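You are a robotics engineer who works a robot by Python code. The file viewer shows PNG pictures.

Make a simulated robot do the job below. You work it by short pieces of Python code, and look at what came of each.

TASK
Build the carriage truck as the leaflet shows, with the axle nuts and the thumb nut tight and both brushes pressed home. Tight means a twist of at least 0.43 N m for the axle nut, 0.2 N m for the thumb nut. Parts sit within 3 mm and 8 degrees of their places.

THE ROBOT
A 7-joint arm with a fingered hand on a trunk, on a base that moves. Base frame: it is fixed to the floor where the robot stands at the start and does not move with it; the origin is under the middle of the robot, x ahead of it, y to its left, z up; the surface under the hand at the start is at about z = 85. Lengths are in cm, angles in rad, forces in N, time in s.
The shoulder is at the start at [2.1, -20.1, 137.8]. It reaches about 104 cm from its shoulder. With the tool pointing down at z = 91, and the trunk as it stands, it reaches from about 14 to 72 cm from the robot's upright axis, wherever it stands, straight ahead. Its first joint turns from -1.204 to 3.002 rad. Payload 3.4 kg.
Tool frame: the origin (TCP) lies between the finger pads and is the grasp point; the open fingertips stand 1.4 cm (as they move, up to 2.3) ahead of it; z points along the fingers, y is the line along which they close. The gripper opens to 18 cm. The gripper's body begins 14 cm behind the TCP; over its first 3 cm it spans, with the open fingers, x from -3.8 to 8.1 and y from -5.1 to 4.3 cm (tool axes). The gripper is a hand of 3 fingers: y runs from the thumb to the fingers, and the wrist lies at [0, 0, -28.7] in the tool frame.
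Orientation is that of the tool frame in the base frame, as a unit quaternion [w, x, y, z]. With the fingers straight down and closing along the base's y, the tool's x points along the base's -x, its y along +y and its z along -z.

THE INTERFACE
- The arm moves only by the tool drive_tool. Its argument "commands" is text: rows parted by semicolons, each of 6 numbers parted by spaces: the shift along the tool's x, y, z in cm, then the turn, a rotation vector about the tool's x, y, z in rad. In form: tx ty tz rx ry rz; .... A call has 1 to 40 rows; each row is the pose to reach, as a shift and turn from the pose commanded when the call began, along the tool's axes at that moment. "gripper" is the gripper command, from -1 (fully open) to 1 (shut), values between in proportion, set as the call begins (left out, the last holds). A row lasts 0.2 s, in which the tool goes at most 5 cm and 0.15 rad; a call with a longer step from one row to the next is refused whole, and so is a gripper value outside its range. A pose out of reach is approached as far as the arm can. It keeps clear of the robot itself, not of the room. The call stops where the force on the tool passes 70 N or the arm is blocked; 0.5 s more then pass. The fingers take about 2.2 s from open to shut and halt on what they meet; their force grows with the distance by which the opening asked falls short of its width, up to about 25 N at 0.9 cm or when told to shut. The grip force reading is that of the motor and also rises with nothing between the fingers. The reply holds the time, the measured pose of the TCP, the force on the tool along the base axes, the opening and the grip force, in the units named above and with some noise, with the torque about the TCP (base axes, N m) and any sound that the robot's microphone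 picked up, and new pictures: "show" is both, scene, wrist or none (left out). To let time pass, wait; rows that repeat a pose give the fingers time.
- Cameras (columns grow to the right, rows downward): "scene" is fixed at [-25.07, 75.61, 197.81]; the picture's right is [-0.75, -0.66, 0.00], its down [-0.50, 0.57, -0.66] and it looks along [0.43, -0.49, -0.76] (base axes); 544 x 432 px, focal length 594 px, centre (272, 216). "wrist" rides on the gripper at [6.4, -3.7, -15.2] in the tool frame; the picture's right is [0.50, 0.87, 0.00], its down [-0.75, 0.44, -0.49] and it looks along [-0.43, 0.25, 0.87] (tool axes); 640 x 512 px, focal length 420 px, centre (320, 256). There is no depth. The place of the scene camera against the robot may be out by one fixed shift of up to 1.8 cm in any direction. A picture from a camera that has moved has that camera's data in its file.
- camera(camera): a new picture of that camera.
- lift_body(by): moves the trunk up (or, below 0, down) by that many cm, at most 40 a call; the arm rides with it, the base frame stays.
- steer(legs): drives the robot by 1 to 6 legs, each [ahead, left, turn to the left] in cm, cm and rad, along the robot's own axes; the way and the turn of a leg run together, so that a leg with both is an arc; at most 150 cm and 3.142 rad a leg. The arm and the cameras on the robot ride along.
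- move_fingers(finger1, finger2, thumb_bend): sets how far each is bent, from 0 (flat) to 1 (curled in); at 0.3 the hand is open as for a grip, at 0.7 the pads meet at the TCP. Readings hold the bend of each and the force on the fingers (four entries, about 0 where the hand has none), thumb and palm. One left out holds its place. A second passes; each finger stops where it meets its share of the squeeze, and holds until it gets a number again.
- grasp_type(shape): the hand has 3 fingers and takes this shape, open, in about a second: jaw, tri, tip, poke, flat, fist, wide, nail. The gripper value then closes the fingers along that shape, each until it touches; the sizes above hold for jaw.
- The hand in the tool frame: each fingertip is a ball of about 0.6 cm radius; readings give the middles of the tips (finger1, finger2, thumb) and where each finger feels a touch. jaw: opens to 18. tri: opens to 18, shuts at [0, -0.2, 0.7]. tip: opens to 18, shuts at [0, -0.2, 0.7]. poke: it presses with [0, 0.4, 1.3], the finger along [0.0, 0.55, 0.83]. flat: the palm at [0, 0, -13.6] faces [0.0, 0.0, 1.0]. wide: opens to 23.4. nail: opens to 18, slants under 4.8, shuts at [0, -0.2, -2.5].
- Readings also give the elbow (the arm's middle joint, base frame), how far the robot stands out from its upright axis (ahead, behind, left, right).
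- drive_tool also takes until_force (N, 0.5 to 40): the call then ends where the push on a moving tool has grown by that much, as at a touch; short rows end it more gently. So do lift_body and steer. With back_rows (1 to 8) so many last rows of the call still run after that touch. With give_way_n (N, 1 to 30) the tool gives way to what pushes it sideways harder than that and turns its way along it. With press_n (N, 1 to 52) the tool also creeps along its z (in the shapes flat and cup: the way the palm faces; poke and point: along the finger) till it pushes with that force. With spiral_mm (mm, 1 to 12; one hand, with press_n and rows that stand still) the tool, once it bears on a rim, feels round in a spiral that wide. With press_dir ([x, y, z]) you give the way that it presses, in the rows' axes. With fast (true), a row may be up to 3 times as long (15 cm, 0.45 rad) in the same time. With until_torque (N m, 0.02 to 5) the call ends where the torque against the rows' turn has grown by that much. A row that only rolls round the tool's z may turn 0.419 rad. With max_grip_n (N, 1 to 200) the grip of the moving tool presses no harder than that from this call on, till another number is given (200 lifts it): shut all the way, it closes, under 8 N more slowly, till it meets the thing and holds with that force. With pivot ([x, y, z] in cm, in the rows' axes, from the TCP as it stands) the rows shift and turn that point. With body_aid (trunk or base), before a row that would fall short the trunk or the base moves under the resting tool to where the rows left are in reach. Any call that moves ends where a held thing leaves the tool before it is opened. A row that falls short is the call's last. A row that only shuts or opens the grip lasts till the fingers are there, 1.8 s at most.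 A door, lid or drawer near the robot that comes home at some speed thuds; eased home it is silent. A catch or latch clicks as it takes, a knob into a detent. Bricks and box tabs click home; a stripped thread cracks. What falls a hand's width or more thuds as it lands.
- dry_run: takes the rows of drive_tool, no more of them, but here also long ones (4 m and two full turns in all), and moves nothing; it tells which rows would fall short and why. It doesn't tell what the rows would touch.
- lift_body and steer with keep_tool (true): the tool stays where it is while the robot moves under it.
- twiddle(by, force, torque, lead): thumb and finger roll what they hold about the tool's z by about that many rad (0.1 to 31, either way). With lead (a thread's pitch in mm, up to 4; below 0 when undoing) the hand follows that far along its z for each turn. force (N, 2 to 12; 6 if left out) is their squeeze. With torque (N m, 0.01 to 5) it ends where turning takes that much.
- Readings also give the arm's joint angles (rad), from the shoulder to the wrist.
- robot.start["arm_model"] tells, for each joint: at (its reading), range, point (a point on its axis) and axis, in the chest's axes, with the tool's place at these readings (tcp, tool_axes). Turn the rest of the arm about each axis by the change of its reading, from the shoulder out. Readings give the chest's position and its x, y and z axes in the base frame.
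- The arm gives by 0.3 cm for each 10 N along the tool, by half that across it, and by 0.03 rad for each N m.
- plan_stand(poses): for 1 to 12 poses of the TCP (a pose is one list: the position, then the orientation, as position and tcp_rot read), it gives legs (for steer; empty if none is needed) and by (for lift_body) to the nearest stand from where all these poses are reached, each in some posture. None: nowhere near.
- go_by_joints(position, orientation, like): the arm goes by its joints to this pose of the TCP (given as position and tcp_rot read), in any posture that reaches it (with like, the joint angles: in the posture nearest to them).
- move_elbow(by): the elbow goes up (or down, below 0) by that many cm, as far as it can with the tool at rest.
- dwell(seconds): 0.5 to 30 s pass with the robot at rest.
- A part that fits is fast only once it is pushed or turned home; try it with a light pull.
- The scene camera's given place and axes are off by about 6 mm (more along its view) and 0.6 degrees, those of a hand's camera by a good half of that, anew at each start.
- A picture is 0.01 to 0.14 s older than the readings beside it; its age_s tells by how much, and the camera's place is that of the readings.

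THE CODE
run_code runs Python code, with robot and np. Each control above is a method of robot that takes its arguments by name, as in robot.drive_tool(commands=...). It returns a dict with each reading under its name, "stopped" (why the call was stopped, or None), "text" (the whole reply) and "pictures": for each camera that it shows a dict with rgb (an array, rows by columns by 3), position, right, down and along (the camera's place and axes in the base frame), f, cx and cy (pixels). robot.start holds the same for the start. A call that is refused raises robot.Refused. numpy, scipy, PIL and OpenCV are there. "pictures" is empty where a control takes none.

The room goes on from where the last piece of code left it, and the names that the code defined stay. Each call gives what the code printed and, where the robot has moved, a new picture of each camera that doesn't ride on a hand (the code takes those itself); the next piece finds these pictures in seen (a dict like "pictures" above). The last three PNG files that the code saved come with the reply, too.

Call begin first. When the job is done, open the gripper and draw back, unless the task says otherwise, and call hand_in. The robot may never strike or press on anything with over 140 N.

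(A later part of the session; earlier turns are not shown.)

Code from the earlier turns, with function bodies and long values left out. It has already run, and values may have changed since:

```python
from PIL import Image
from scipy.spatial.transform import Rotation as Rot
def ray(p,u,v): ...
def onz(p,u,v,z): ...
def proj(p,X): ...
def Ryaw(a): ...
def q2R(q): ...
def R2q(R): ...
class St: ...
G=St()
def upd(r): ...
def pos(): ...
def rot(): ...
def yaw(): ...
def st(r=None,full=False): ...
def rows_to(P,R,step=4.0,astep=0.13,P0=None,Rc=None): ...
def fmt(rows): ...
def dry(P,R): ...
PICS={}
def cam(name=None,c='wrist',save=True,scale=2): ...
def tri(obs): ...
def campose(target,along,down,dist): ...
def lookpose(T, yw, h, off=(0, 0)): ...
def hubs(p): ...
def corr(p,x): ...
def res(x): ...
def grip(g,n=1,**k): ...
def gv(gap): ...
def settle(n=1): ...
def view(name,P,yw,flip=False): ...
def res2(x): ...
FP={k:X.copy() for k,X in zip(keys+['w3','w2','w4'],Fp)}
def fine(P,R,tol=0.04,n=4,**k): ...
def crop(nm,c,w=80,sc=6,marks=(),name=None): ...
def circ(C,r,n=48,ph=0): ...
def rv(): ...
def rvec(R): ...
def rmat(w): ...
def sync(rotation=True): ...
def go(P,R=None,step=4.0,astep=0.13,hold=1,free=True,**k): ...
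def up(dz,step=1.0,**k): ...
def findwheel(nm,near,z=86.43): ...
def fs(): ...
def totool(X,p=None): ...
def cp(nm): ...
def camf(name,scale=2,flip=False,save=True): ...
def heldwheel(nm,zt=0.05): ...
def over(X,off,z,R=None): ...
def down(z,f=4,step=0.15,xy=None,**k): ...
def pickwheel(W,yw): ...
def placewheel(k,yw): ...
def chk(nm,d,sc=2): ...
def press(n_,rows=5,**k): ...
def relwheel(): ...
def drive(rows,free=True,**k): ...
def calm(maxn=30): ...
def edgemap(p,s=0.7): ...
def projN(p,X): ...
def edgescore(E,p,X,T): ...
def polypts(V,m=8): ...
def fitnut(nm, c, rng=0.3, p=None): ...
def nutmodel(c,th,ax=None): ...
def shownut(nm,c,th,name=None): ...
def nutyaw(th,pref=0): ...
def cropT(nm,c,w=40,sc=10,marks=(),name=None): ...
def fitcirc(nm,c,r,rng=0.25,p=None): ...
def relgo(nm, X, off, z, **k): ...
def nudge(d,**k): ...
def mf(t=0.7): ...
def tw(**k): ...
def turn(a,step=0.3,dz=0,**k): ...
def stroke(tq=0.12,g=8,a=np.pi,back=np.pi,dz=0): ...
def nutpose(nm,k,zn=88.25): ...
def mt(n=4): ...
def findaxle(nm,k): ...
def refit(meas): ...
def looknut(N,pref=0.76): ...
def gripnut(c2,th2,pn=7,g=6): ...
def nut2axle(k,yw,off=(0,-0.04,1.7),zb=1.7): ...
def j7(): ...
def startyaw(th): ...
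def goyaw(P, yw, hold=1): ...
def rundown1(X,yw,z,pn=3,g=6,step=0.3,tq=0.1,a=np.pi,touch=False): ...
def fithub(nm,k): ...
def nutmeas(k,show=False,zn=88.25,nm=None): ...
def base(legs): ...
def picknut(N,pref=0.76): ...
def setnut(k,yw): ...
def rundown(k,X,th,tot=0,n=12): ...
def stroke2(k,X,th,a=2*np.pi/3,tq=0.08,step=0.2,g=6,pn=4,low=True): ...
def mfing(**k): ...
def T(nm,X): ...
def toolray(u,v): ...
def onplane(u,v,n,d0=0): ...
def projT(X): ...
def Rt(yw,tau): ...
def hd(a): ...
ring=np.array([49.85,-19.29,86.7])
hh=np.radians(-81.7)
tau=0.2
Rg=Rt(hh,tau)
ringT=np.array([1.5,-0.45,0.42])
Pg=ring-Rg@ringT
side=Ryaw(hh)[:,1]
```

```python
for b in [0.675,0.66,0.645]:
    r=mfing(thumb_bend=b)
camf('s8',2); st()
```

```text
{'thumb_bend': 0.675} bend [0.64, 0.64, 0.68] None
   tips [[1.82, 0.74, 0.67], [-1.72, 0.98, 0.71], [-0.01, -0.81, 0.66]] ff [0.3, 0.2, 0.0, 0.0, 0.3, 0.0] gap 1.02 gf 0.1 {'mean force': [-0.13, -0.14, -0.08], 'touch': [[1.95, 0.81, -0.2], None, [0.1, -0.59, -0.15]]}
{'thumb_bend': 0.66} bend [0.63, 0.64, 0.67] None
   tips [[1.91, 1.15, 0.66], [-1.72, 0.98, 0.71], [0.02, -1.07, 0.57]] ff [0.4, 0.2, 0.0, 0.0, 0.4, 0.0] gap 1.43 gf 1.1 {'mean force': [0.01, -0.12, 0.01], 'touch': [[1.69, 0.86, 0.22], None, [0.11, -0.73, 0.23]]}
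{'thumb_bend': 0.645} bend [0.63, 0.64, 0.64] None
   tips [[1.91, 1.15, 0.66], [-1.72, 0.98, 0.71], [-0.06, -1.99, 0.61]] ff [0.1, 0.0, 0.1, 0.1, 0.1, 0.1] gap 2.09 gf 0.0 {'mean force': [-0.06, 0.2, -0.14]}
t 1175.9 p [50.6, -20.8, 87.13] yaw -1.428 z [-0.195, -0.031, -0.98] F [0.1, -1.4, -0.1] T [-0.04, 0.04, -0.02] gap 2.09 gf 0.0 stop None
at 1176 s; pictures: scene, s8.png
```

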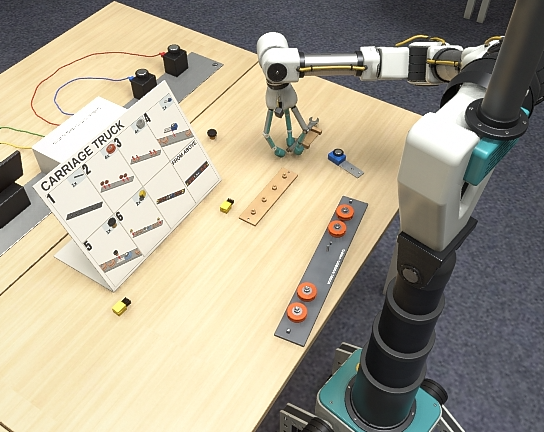

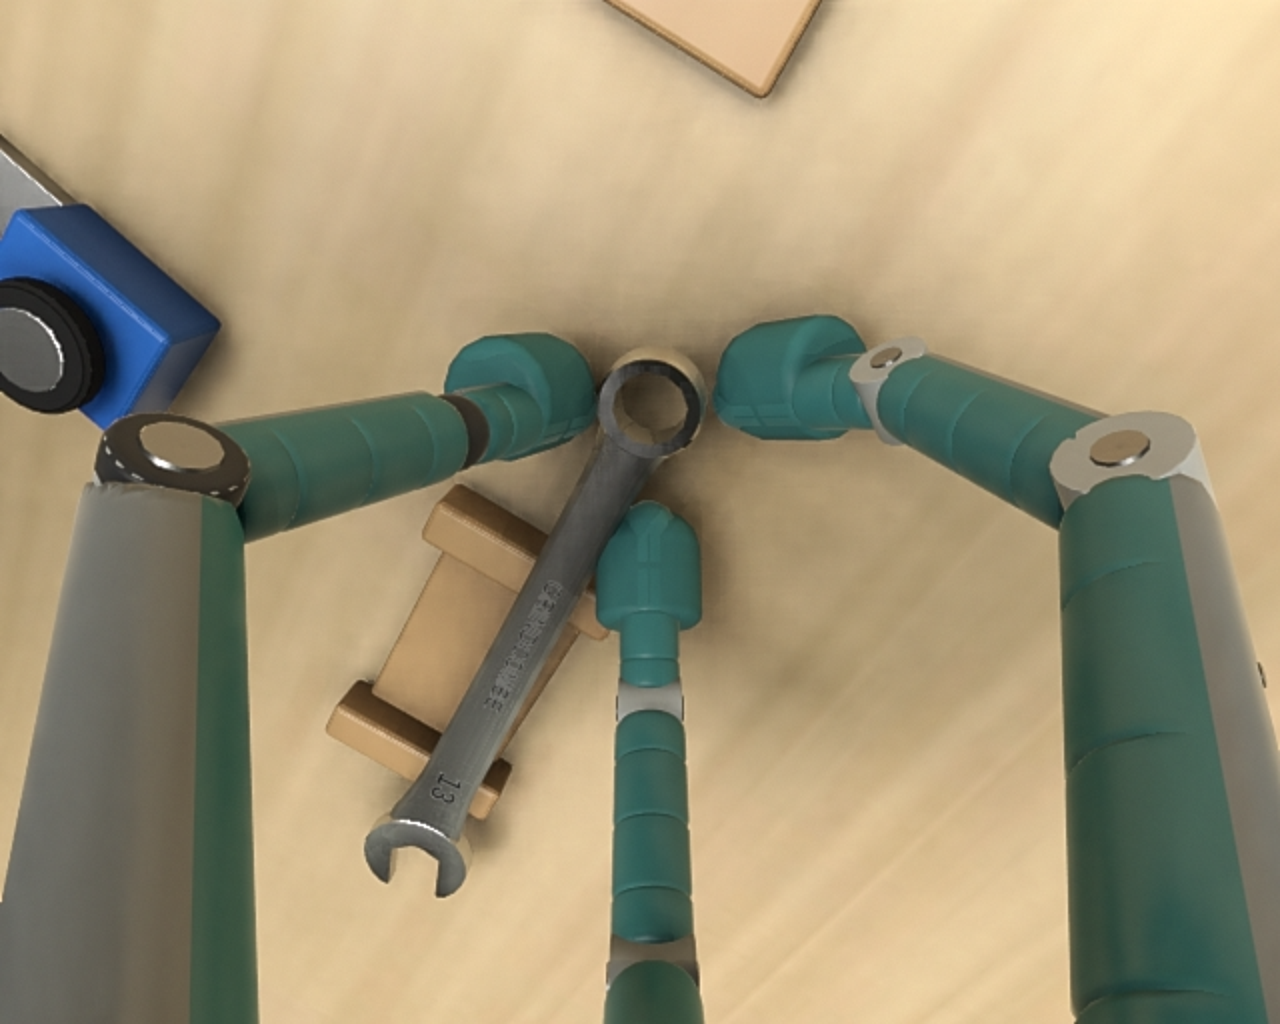

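```python
mfing(thumb_bend=0.61,finger1=0.60,finger2=0.61)
sync(); up(2.2)
c=cp('s8'); ring=onz(c,649/2,409/2,87.1); ap=onz(c,414/2,848/2,87.07); print(ring,ap)
hh=np.arctan2(*(ap-ring)[[1,0]])+np.radians(0.8); print(np.degrees(hh))
yw=hh+np.radians(28)
go([ring[0],ring[1],89.2],yw,step=0.6,astep=0.08,hold=2)
grip(gv(4.2),3,max_grip_n=8); fs(); settle(); st()
camf('s9',2)
```

```text
{'thumb_bend': 0.61, 'finger1': 0.6, 'finger2': 0.61} bend [0.6, 0.61, 0.61] None
   tips [[2.53, 1.36, 0.71], [-2.31, 1.29, 0.69], [0.03, -2.67, 0.75]] ff [0.1, 0.1, 0.0, 0.0, 0.1, 0.0] gap 3.31 gf 0.0 {'mean force': [-0.08, -0.02, -0.22]}
[ 49.88 -19.94  87.1 ] [ 52.8  -33.9   87.07]
-77.39934255236886
   tips [[2.39, 1.35, 0.7], [-2.31, 1.29, 0.69], [0.03, -2.67, 0.75]] ff [0.0, 0.0, 0.1, 0.1, 0.0, 0.0] gap 4.24 gf 0.1 {'mean force': [0.03, -0.03, 0.07]}
t 1181.3 p [49.98, -19.99, 89.15] yaw -0.865 z [-0.004, -0.0, -1.0] F [-0.1, 0.8, -0.4] T [0.01, 0.01, -0.01] gap 4.24 gf 0.1 stop None
at 1181 s; pictures: scene, s9.png
```

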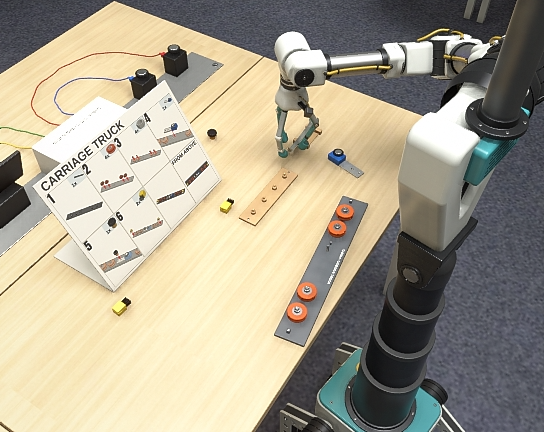

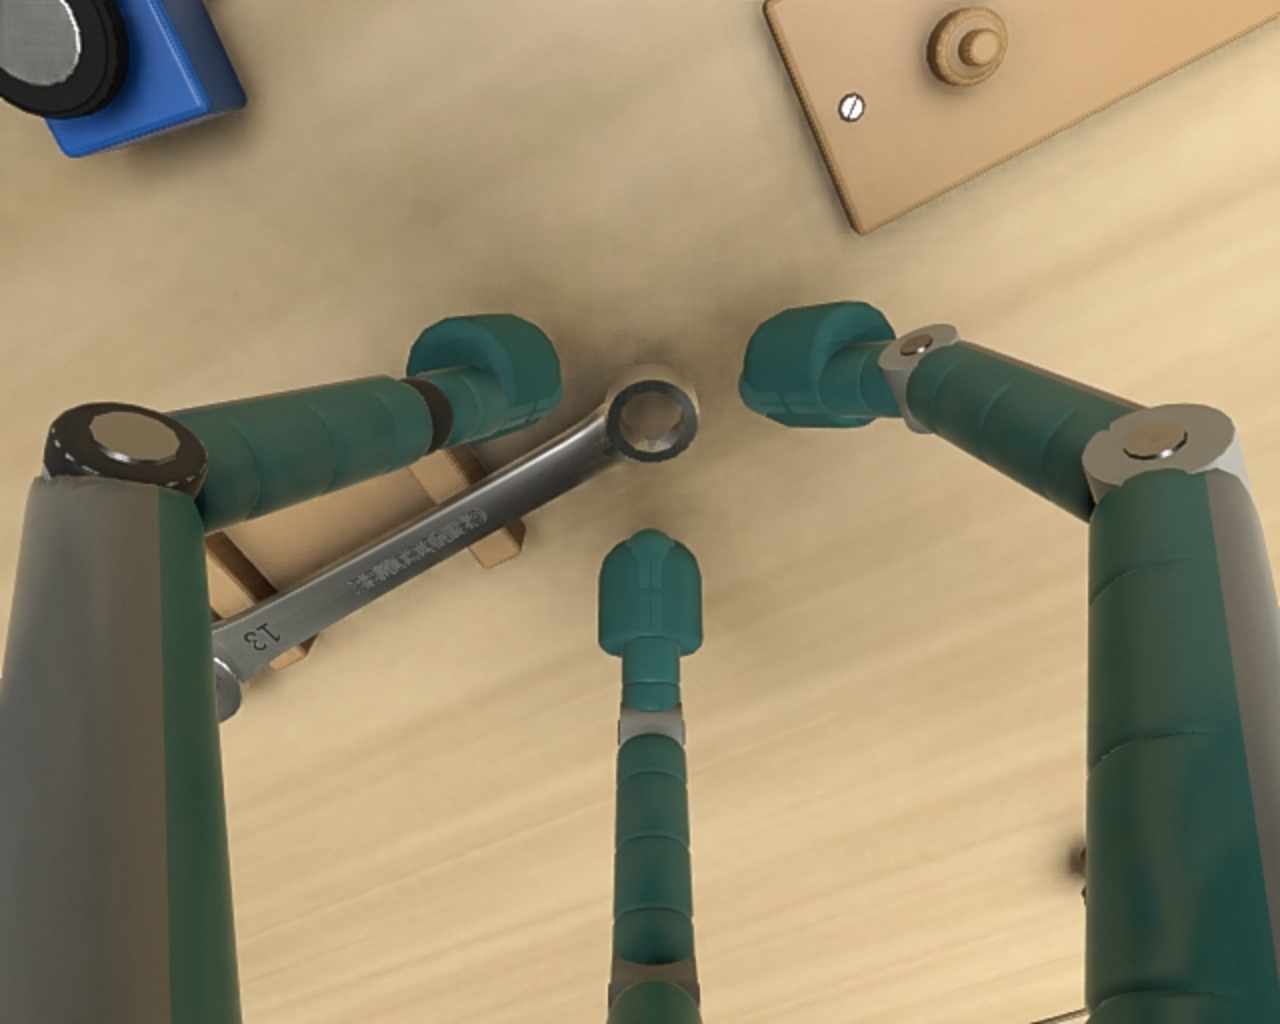

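```python
c=cp('s9'); ring2=onz(c,652/2,421/2,87.1); print(ring2, tri([(cp('s8'),649/2,409/2),(c,652/2,421/2)]))
relgo('s9',ring2,[0,0,0],87.36,step=0.3,until_force=3,hold=2); st()
grip(gv(2.8),2,max_grip_n=8); fs()
grip(gv(0.8),4,max_grip_n=8); fs(); st()
settle(); fs()
camf('s10',2)
```

```text
[ 49.94 -19.88  87.1 ] (array([ 49.87, -19.86,  87.29]), [0.01, 0.01])
t 1183.1 p [50.04, -19.94, 87.36] yaw -0.865 z [-0.004, -0.0, -1.0] F [0.8, 0.2, -0.2] T [0.01, -0.01, 0.01] gap 4.24 gf 0.0 stop None
   tips [[1.83, 0.99, 0.83], [-1.76, 1.05, 0.79], [0.04, -2.11, 0.85]] ff [0.1, 0.0, 0.0, 0.1, 0.0, 0.0] gap 2.72 gf 0.1 {'mean force': [-0.04, 0.02, -0.13]}
   tips [[1.31, 0.83, 0.67], [-1.29, 0.9, 0.7], [-0.05, -1.59, 0.66]] ff [5.7, 5.2, 0.0, 0.1, 5.4, 0.0] gap 1.82 gf 5.9 {'mean force': [0.18, -0.08, 0.12], 'touch': [[0.91, 0.6, 0.7], [-0.9, 0.57, 0.68], [-0.06, -1.03, 0.77]]}
t 1185.5 p [50.03, -19.93, 87.35] yaw -0.865 z [-0.006, 0.001, -1.0] F [0.1, 0.1, -0.2] T [0.02, 0.01, -0.02] gap 1.82 gf 5.9 stop None
   tips [[1.31, 0.83, 0.67], [-1.29, 0.9, 0.7], [-0.08, -1.43, 0.68]] ff [6.3, 6.0, 0.0, 0.0, 6.2, 0.1] gap 1.83 gf 7.4 {'mean force': [0.12, 0.06, -0.29], 'touch': [[0.86, 0.62, 0.7], [-0.82, 0.52, 0.67], [0.02, -1.0, 0.73]]}
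at 1186 s; pictures: scene, s10.png
```

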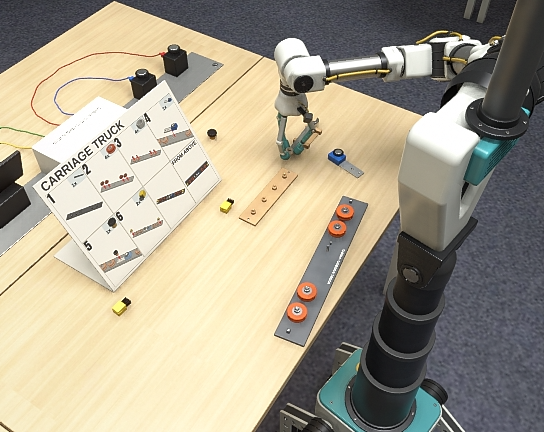

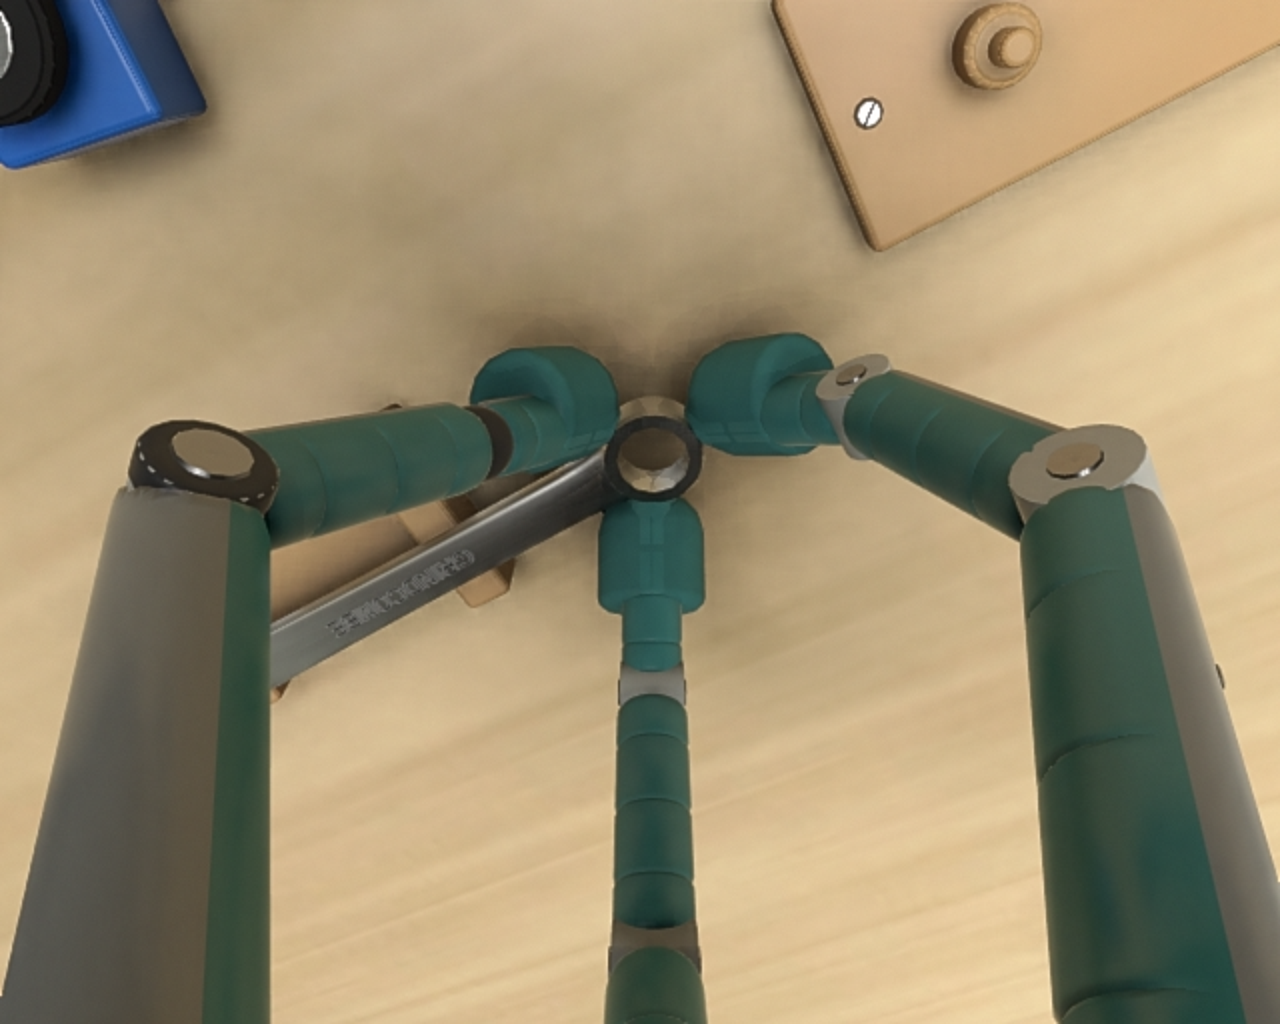

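```python
grip(gv(2.6),2,max_grip_n=8); 
nudge([0,0,0.17]); st()
grip(gv(0.8),4,max_grip_n=8); fs()
grip(1.0,4,max_grip_n=30); fs(); st()
camf('s11',2,save=False)
for i in range(3):
    nudge([0,0,0.4]); print(pos(),mt(2)); fs()
camf('s12',2)
Image.fromarray(np.vstack([PICS['s11']['rgb'][160:400,80:400],PICS['s12']['rgb'][160:400,80:400]])).resize((960,1440),Image.BICUBIC).save('cmp.png')
```

```text
t 1188.1 p [49.81, -19.82, 87.54] yaw -0.865 z [-0.004, -0.0, -1.0] F [-0.9, -0.1, -0.8] T [0.01, -0.01, 0.01] gap 2.56 gf 0.2 stop None
   tips [[1.2, 0.56, 0.68], [-1.22, 0.66, 0.66], [-0.02, -1.62, 0.58]] ff [4.8, 5.8, 0.0, 0.0, 5.8, 0.2] gap 2.01 gf 7.7 {'mean force': [0.0, -0.02, 0.05], 'touch': [[0.84, 0.25, 0.75], [-0.82, 0.53, 0.64], [0.0, -1.21, 0.63]]}
   tips [[0.89, 0.66, 0.62], [-1.22, 0.66, 0.66], [0.01, -1.33, 0.5]] ff [21.2, 24.2, 0.1, 0.0, 24.5, 0.0] gap 1.97 gf 24.3 {'mean force': [-0.05, -0.01, 0.14], 'touch': [[0.68, 0.43, 0.62], [-0.92, 0.54, 0.66], [0.02, -1.1, 0.53]]}
t 1190.8 p [49.82, -19.83, 87.56] yaw -0.865 z [-0.004, -0.0, -1.0] F [0.6, 0.2, 1.5] T [-0.07, 0.02, -0.01] gap 1.97 gf 24.3 stop None
[ 50.01 -19.77  88.06] (array([-0.11, -0.04, -0.23]), array([ 0.04,  0.03, -0.02]))
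   tips [[0.89, 0.66, 0.62], [-1.22, 0.66, 0.66], [0.01, -1.33, 0.5]] ff [21.5, 23.8, 0.0, 0.0, 24.5, 0.1] gap 1.97 gf 25.1 {'mean force': [-0.28, 0.15, -0.32], 'touch': [[0.67, 0.4, 0.56], [-0.96, 0.55, 0.68], [-0.11, -0.98, 0.52]]}
[ 49.84 -19.78  88.2 ] (array([-0.03, -0.29, -0.73]), array([0.04, 0.04, 0.01]))
   tips [[0.93, 0.48, 0.59], [-1.1, 0.63, 0.63], [0.01, -1.33, 0.5]] ff [21.7, 24.1, 0.0, 0.0, 24.5, 0.0] gap 1.98 gf 24.5 {'mean force': [-0.02, -0.23, -0.54], 'touch': [[0.65, 0.26, 0.62], [-0.85, 0.51, 0.68], [-0.02, -1.27, 0.53]]}
[ 49.89 -19.77  88.66] (array([ 0.12, -0.31, -0.62]), array([ 0.06,  0.03, -0.02]))
   tips [[0.89, 0.58, 0.59], [-1.1, 0.63, 0.63], [0.01, -1.33, 0.5]] ff [20.8, 25.1, 0.0, 0.0, 24.8, 0.1] gap 1.96 gf 25.3 {'mean force': [0.02, -0.28, -0.84], 'touch': [[0.67, 0.37, 0.57], [-0.89, 0.52, 0.65], [0.02, -1.04, 0.5]]}
at 1196 s; pictures: scene, s12.png, cmp.png
```

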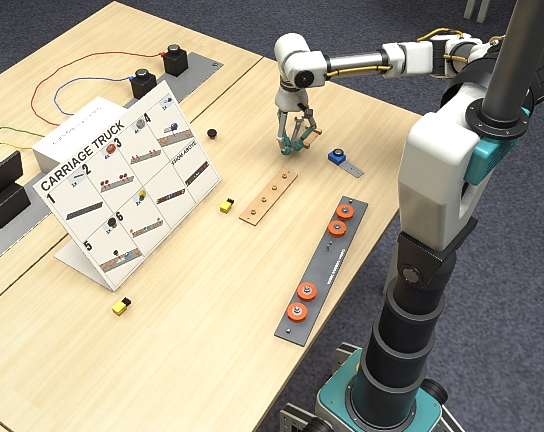

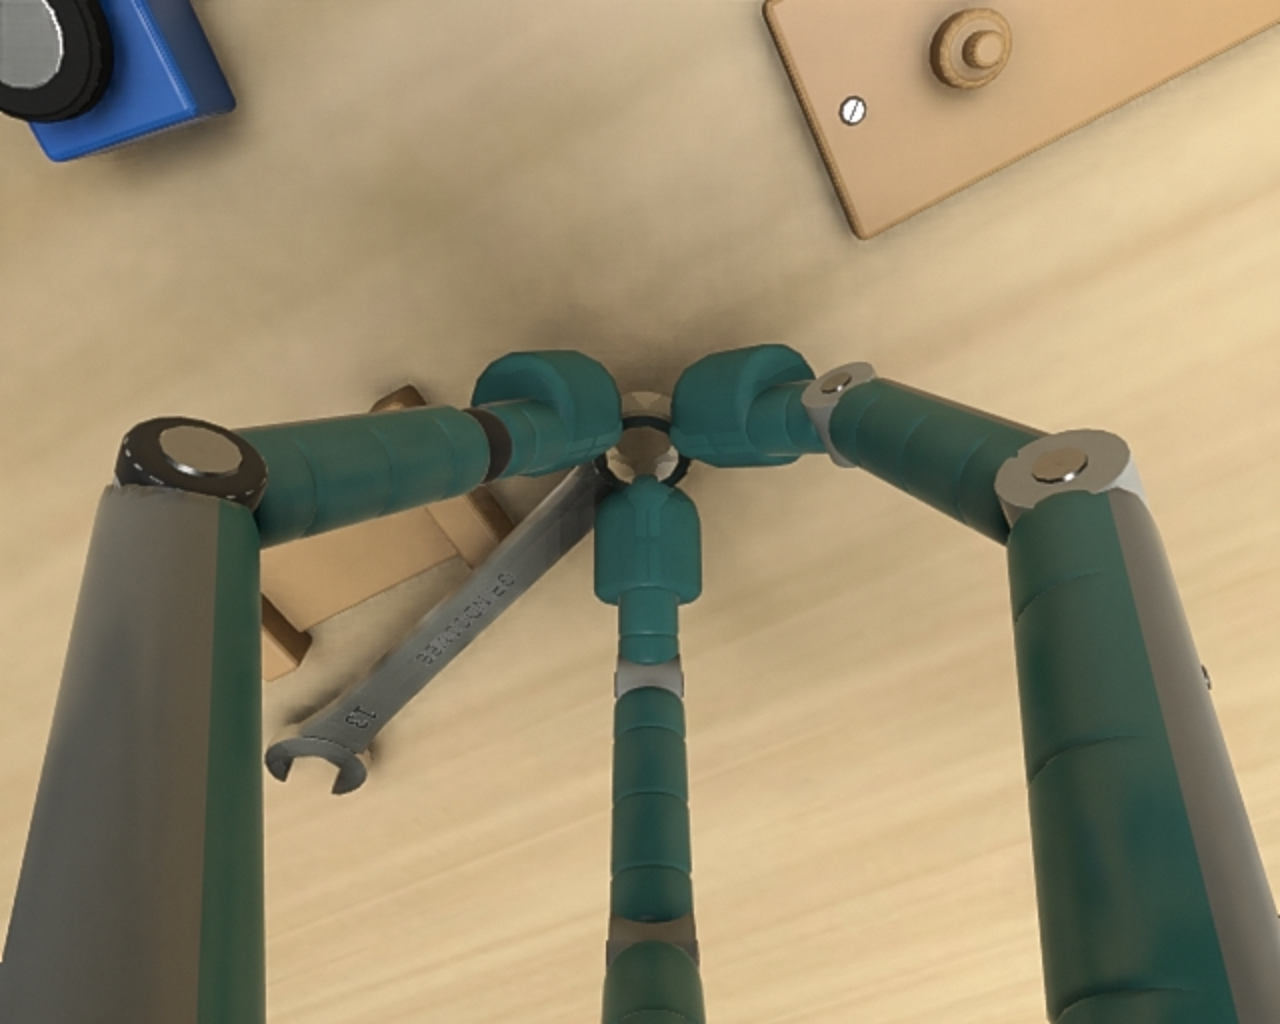

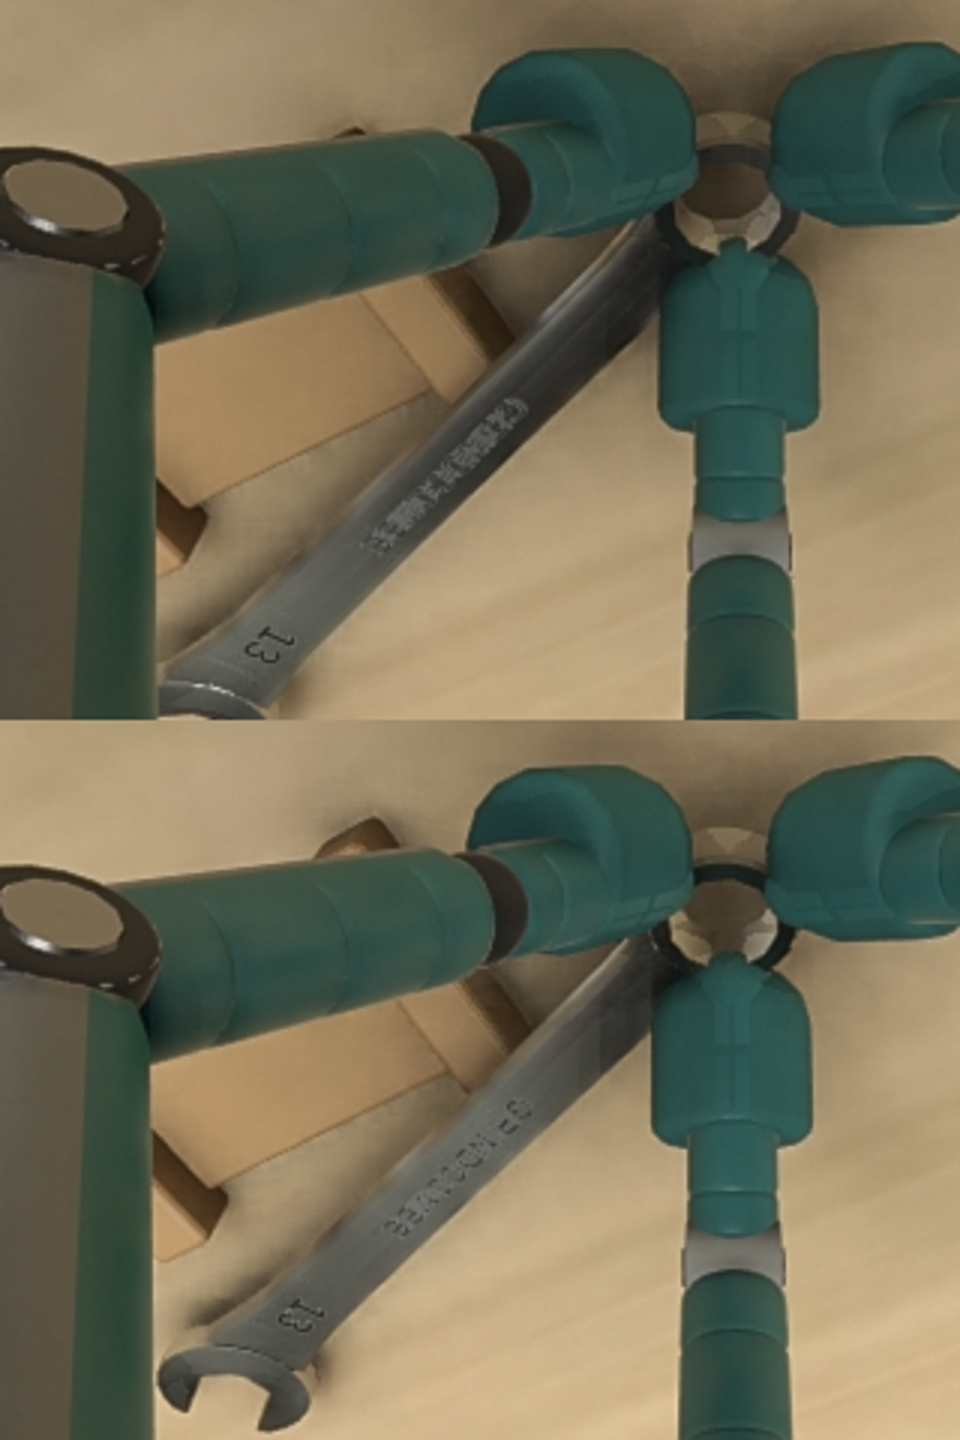

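```python
up(1.5,step=0.4); print(mt(2)); fs()
camf('s13',2,save=False)
upd(robot.dwell(seconds=10)); fs()
camf('s14',2)
a=[PICS[n]['rgb'][340:420,110:210] for n in ('s11','s12','s13','s14')]
Image.fromarray(np.vstack([np.hstack(a[:2]),np.hstack(a[2:])])).resize((1200,960),Image.BICUBIC).save('cmp.png')
```

```text
(array([-0.09,  0.04, -0.99]), array([ 0.04,  0.06, -0.01]))
   tips [[0.98, 0.56, 0.61], [-1.17, 0.44, 0.6], [0.04, -1.41, 0.55]] ff [20.2, 24.9, 0.1, 0.0, 24.2, 0.0] gap 1.94 gf 24.6 {'mean force': [-0.1, 0.35, -1.05], 'touch': [[0.66, 0.29, 0.6], [-1.01, 0.38, 0.66], [-0.04, -1.08, 0.7]]}
   tips [[0.98, 0.56, 0.61], [-1.17, 0.44, 0.6], [0.04, -1.41, 0.55]] ff [18.3, 25.8, 0.0, 0.0, 25.4, 0.0] gap 1.98 gf 24.8 {'mean force': [0.02, 0.01, -0.74], 'touch': [[0.7, 0.34, 0.61], [-0.95, 0.51, 0.83], [0.01, -1.18, 0.61]]}
at 1209 s; pictures: scene, s14.png, cmp.png
```

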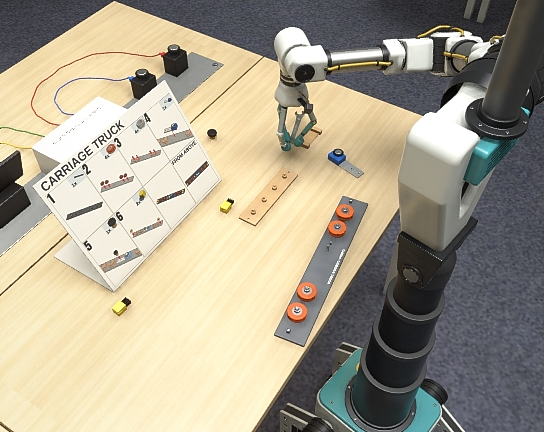

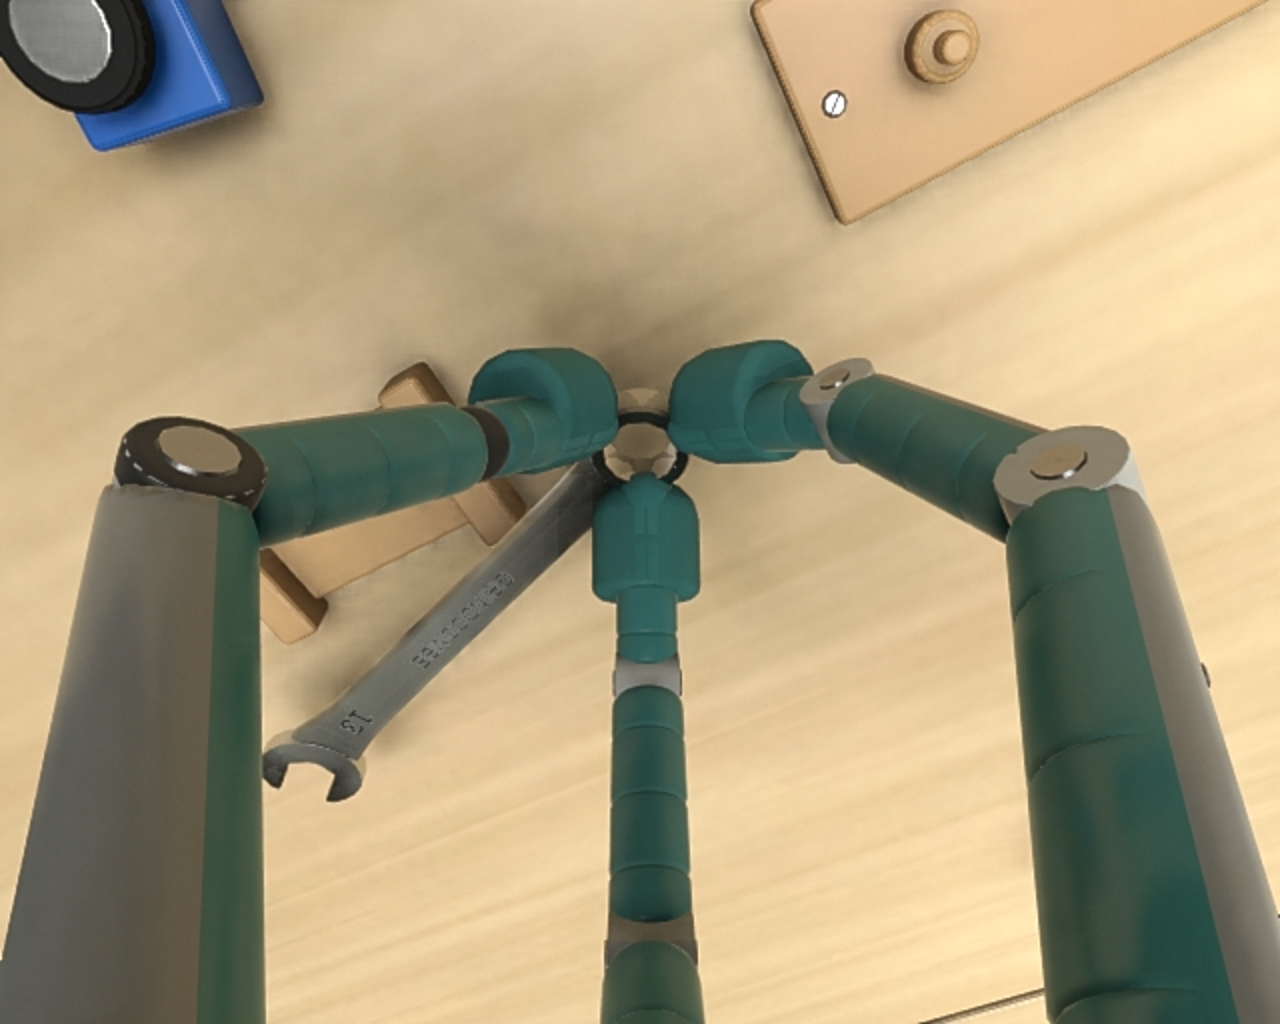

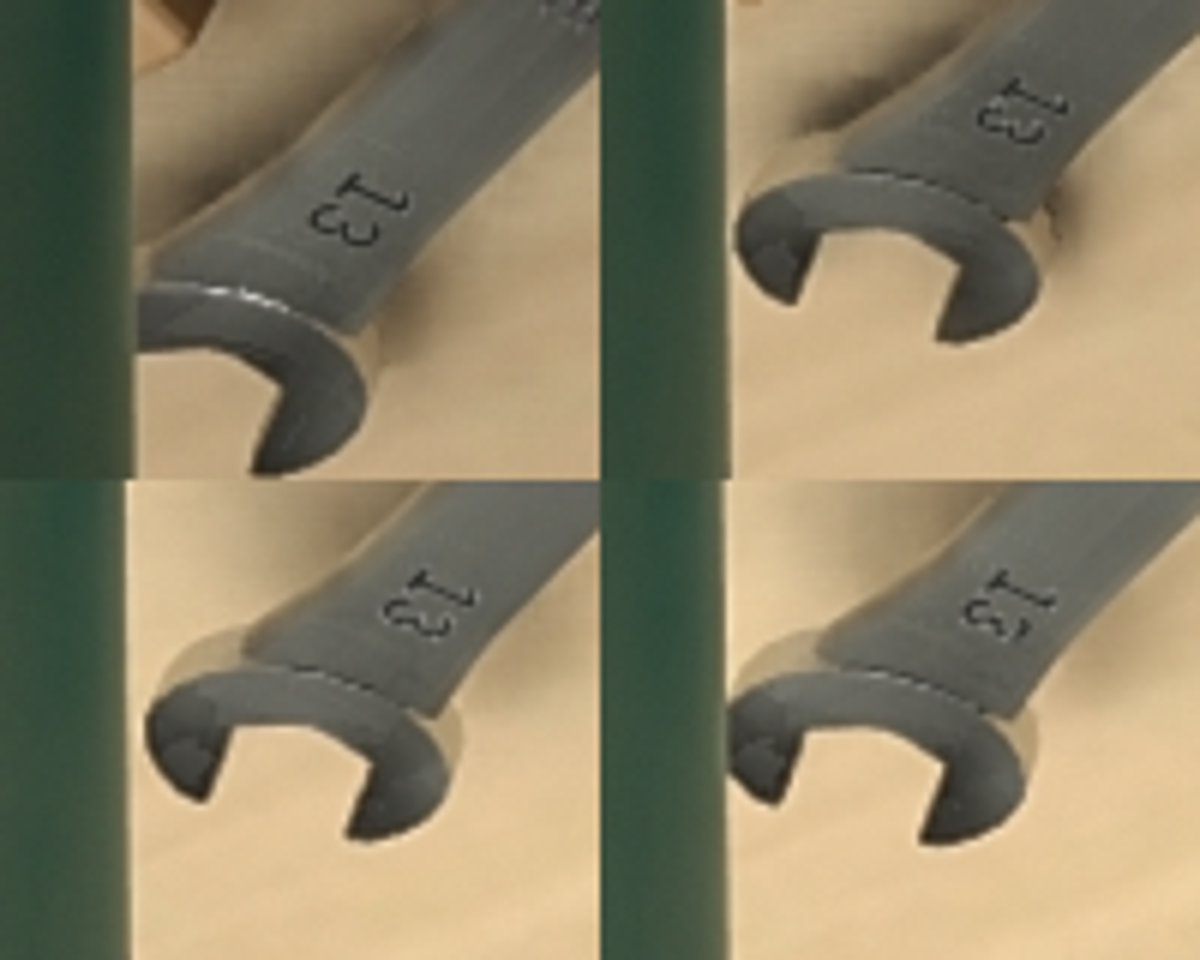

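```python
def tile(items,w=25,sc=12,name='tile'):
    out=[]
    for nm,(u,v) in items:
        x0,y0=int(u-w),int(v-w)
        a=np.array(Image.fromarray(PICS[nm]['rgb']).crop((x0,y0,x0+2*w,y0+2*w)).resize((2*w*sc,2*w*sc),Image.BICUBIC)); out.append(a); print(nm,x0,y0,sc)
    rows=[np.hstack(out[i:i+2]) for i in range(0,len(out),2)]
    Image.fromarray(np.vstack(rows)).save(name+'.png')
tile([('s4',(217,405)),('s5',(205,382)),('s8',(209,425)),('s14',(158,380))],w=30,sc=10)
tile([('s4',(342,178)),('s5',(333,174)),('s8',(325,203)),('s14',(320,222))],w=30,sc=10,name='tile2')
```

```text
s4 187 375 10
s5 175 352 10
s8 179 395 10
s14 128 350 10
s4 312 148 10
s5 303 144 10
s8 295 173 10
s14 290 192 10
at 1209 s; pictures: tile.png, tile2.png
```

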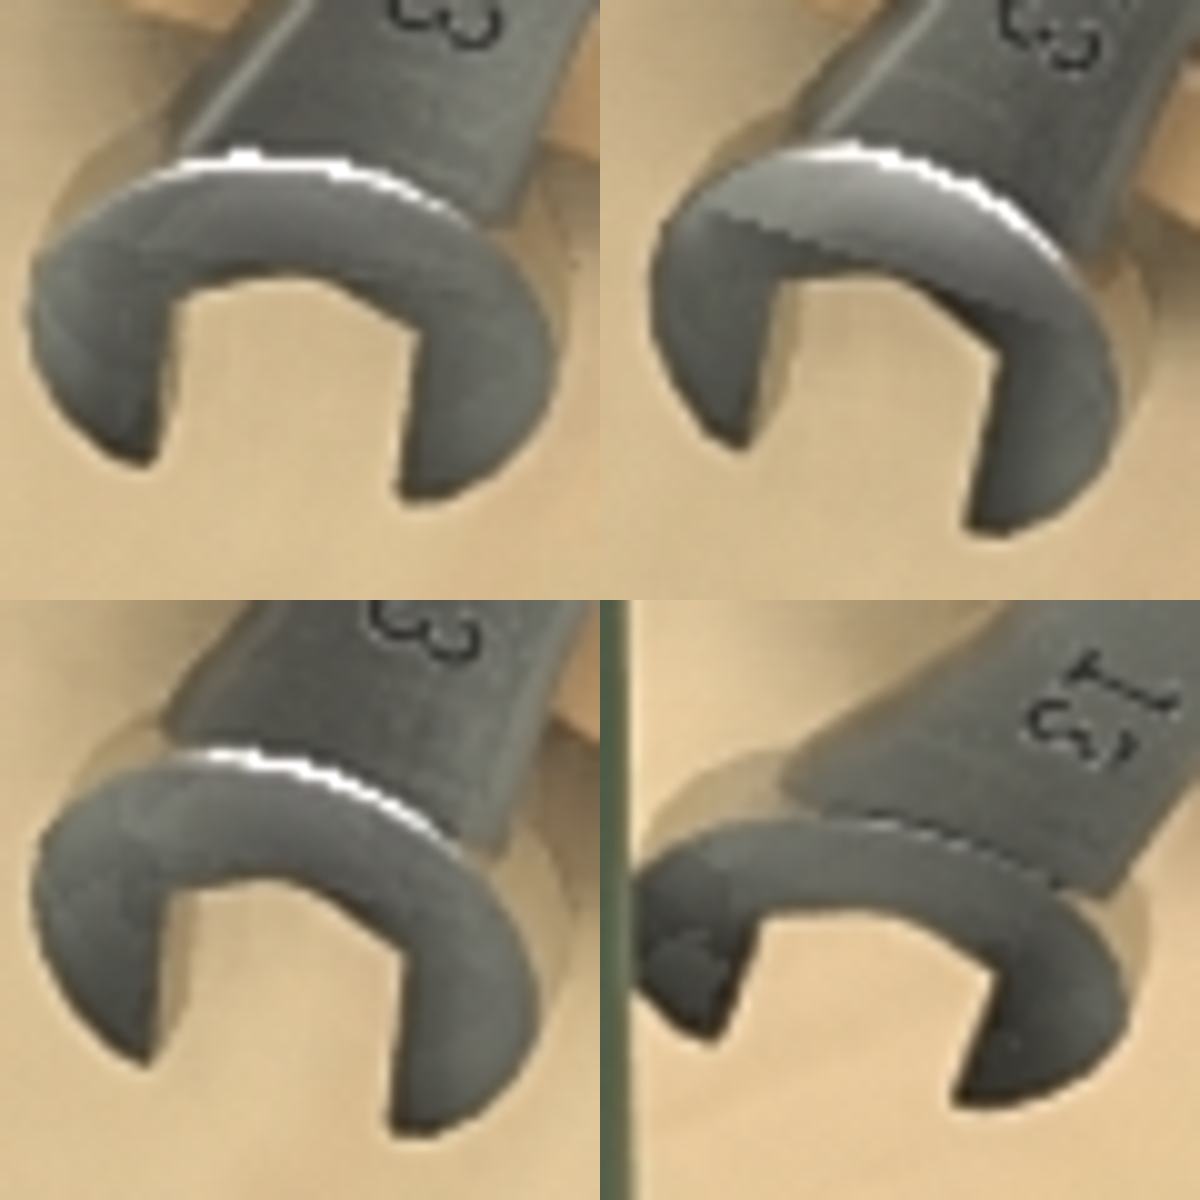

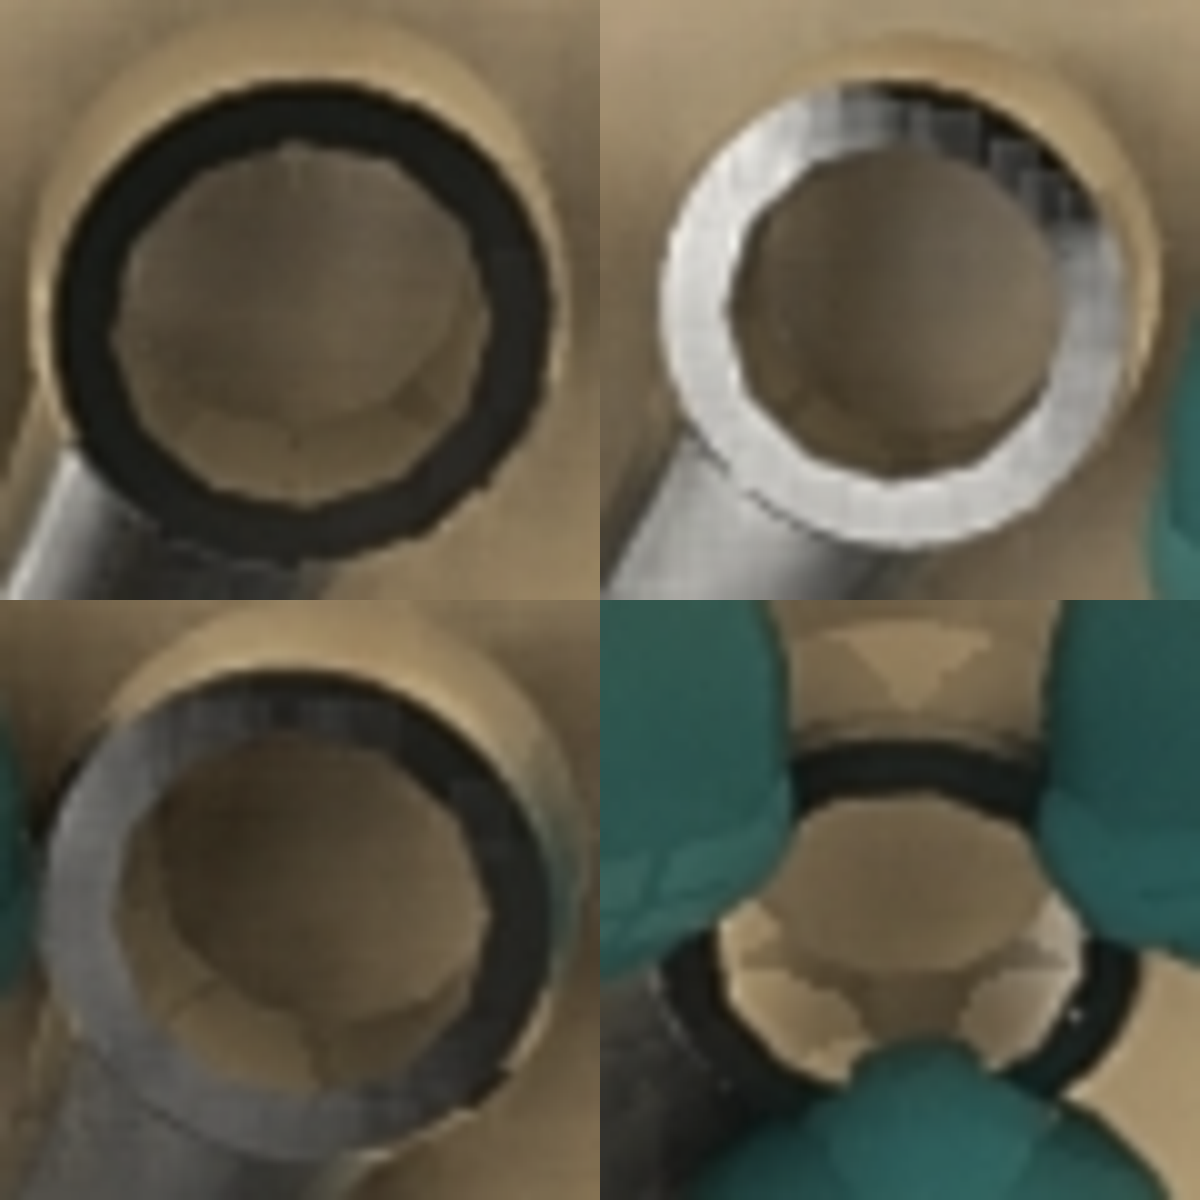

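```python
from scipy.optimize import least_squares
def px(o,pts,off=(0,0),sc=10): return np.array([[o[0]+(u-off[0])/sc,o[1]+(v-off[1])/sc] for u,v in pts])
J={'s4':px((187,375),[(150,466),(172,300),(298,274),(421,332),(398,498)]),
   's5':px((175,352),[(745,451),(778,277),(895,278),(1001,355),(965,530)],(600,0)),
   's8':px((179,395),[(148,1066),(166,890),(288,880),(408,957),(388,1133)],(0,600)),
   's14':px((128,350),[(715,1047),(762,915),(885,910),(997,975),(952,1104)],(600,600))}
RC={'s4':px((312,148),[(302,322)])[0],'s5':px((303,144),[(293,314)])[0],'s8':px((295,173),[(300,312)])[0],'s14':px((290,192),[(301,352)])[0]}
for i in range(5): print(tri([(cp(n),*J[n][i]) for n in('s4','s5')]))
print(tri([(cp(n),*RC[n]) for n in('s4','s5')]))
MM=[]
for n in('s4','s5','s8'):
    c=cp(n); r0=onz(c,*RC[n],87.2); P=np.array([onz(c,u,v,87.1) for u,v in J[n]])
    jd=(P[0]-P[1]+P[4]-P[3]); jd/=np.linalg.norm(jd); nc=(P[1]+P[3])/2+jd*0.40
    ex=nc-r0; ex[2]=0; L=np.linalg.norm(ex); ex/=L; ey=np.array([-ex[1],ex[0],0])
    M=np.array([[(x-nc)@ex,(x-nc)@ey,0] for x in P]); MM.append(M)
    print(n,'L',round(L,2),'jawangle',np.degrees(np.arctan2(jd@ey,jd@ex)).round(1),np.round(M[:,:2],2).tolist())
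```

```text
(array([ 51.81, -35.39,  86.92]), [0.03, 0.03])
(array([ 51.25, -33.91,  87.06]), [0.04, 0.04])
(array([ 51.79, -33.58,  86.87]), [0.04, 0.04])
(array([ 52.55, -33.55,  86.9 ]), [0.04, 0.04])
(array([ 53.14, -34.95,  86.82]), [0.03, 0.03])
(array([ 49.9 , -19.32,  86.89]), [0.05, 0.05])
s4 L 14.89 jawangle 14.2 [[1.13, -0.43], [-0.2, -0.75], [-0.7, -0.2], [-0.57, 0.55], [0.76, 0.91]]
s5 L 14.89 jawangle 14.6 [[1.16, -0.42], [-0.21, -0.77], [-0.67, -0.19], [-0.56, 0.57], [0.82, 0.94]]
s8 L 14.88 jawangle 14.7 [[1.16, -0.43], [-0.19, -0.77], [-0.7, -0.2], [-0.58, 0.57], [0.76, 0.93]]
at 1209 s; pictures: none, as the robot has not moved
```

```python
SM=np.mean(MM,0)*1.005; SRING=np.array([-14.96,0,0.1])
# spanner frame: origin at nut centre on jaw top, x toward jaw, z up. In tool frame z is down.
def spose(x):
    # x: ring-top centre (3), heading in tool, droop, roll
    Rz=Rot.from_rotvec([0,0,x[3]]).as_matrix()@np.diag([1,-1,-1.])
    R=Rz@Rot.from_rotvec([0,x[4],0]).as_matrix()@Rot.from_rotvec([x[5],0,0]).as_matrix()
    return R, x[:3]-R@SRING
def fitsp(Jp,rc,x0=None,zprior=(0.2,0.15)):
    def res(x):
        R,o=spose(x); e=[projT(o+R@m)-q for m,q in zip(SM,Jp) if np.isfinite(q).all()]
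        e.append(projT(x[:3])-rc); return np.r_[np.concatenate(e)/0.4,(x[2]-zprior[0])/zprior[1]]
    s=least_squares(res,x0 if x0 is not None else [0,0,0.2,3.3,0.15,0]); C=np.linalg.inv(s.jac.T@s.jac)
    R,o=spose(s.x); print('ring',np.round(s.x[:3],2),'head,droop,roll',np.round(np.degrees(s.x[3:]),1),'sd',np.round(np.degrees(np.sqrt(np.diag(C))[3:]),1),'nutc',np.round(o,2),'res',np.round(s.fun*0.4,1))
    return s.x
x14=fitsp(J['s14'],RC['s14'])
```

```text
ring [-0.05 -0.19  0.22] head,droop,roll [190.6   6.8  -4.9] sd [0.1 0.3 1. ] nutc [-14.64  -2.93   2.09] res [-0.4 -0.5 -0.2 -0.   0.5  0.5  0.4  0.2 -0.2 -0.2 -0.1 -0.   0.1]
at 1209 s; pictures: none, as the robot has not moved
```

```python
def pose_for(N,psi,x,pitch=0):
    Rsp,o=spose(x); Rs=Rot.from_rotvec([0,0,psi]).as_matrix()@Rot.from_rotvec([0,pitch,0]).as_matrix(); R=Rs@Rsp.T
    return np.array(N,float)-R@o,R
print(FP)
for k,phi in [('a4',80),('a4',45),('a3',80),('a3',45),('a2',-10),('a2',-45),('a1',-10),('a1',-45)]:
    P,R=pose_for([*FP[k][:2],88.4],np.radians(phi+180),x14); print(k,phi,np.round(P,1),np.round(R[:,2],2))
```

```text
{'a1': array([15.69, 18.41, 88.5 ]), 'a2': array([17.44, 12.92, 88.5 ]), 'a3': array([23.39, -6.15, 88.5 ]), 'a4': array([ 25.16, -11.66,  88.5 ]), 'stud': array([21.42,  0.03, 87.76]), 'pin': array([22.1 , -2.07, 86.74]), 'sqL': array([14.25, 22.87, 86.8 ]), 'sqR': array([ 26.58, -16.13,  86.74]), 'cL1': array([16.23, 25.15, 85.72]), 'cL2': array([ 9.78, 23.07, 85.81]), 'cR1': array([ 29.5 , -16.84,  85.71]), 'cR2': array([ 23.07, -19.04,  85.56]), 'b1': array([15.67, 18.39, 86.02]), 'b2': array([17.43, 12.9 , 86.07]), 'b3': array([23.4 , -6.15, 85.99]), 'b4': array([ 25.15, -11.65,  86.  ]), 'w3': array([30.24, 21.75, 86.44]), 'w2': array([37.66, 32.03, 86.44]), 'w4':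 array([43.44, 14.89, 86.41])}
a4 80 [27.9  3.2 88.7] [ 0.06 -0.13 -0.99]
a4 45 [35.9 -1.1 88.7] [-0.02 -0.14 -0.99]
a3 80 [26.2  8.7 88.7] [ 0.06 -0.13 -0.99]
a3 45 [34.2  4.4 88.7] [-0.02 -0.14 -0.99]
a2 -10 [32.3 10.1 88.7] [-0.13 -0.06 -0.99]
a2 -45 [28.   2.1 88.7] [-0.14  0.02 -0.99]
a1 -10 [30.5 15.6 88.7] [-0.13 -0.06 -0.99]
a1 -45 [26.2  7.6 88.7] [-0.14  0.02 -0.99]
at 1209 s; pictures: none, as the robot has not moved
```

```python
xs=x14.copy()
up(4.5,step=0.8)
psi=np.radians(249.5); jd=hd(psi+np.radians(14.5))
P,R=pose_for(np.r_[FP['a4'][:2],92.0]-jd*3.0,psi,xs)
print(P); 
go([P[0],P[1],94.5],R,step=1.5,astep=0.06); st(); fs()
go(P,R,step=0.6,hold=2); settle(2); st(); fs(); print(G.r['joint angles'])
camf('k1',2)
```

```text
[30.91  5.38 92.32]
t 1215.7 p [30.78, 5.47, 94.51] yaw -1.752 z [0.037, -0.141, -0.989] F [0.4, 0.6, -1.1] T [0.07, -0.02, 0.03] gap 1.92 gf 24.9 stop None
   tips [[0.98, 0.56, 0.61], [-1.17, 0.44, 0.6], [0.01, -1.36, 0.56]] ff [17.3, 26.8, 0.1, 0.1, 25.7, 0.0] gap 1.92 gf 24.9 {'touch': [[0.81, 0.33, 0.54], [-1.09, 0.28, 0.85], [-0.18, -1.25, 0.58]]}
t 1218.5 p [30.88, 5.35, 92.21] yaw -1.753 z [0.043, -0.141, -0.989] F [0.7, 0.0, -0.4] T [0.05, -0.06, -0.01] gap 1.95 gf 25.1 stop None
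   tips [[0.98, 0.56, 0.61], [-1.17, 0.44, 0.6], [0.01, -1.36, 0.56]] ff [17.1, 26.8, 0.0, 0.0, 26.0, 0.1] gap 1.95 gf 25.1 {'mean force': [-0.15, 0.03, -0.92], 'touch': [[0.79, 0.22, 0.64], [-1.04, 0.3, 0.94], [-0.07, -1.17, 0.59]]}
[1.171, 0.305, -1.744, 2.218, 1.1, -1.728, 2.117]
at 1219 s; pictures: scene, k1.png
```

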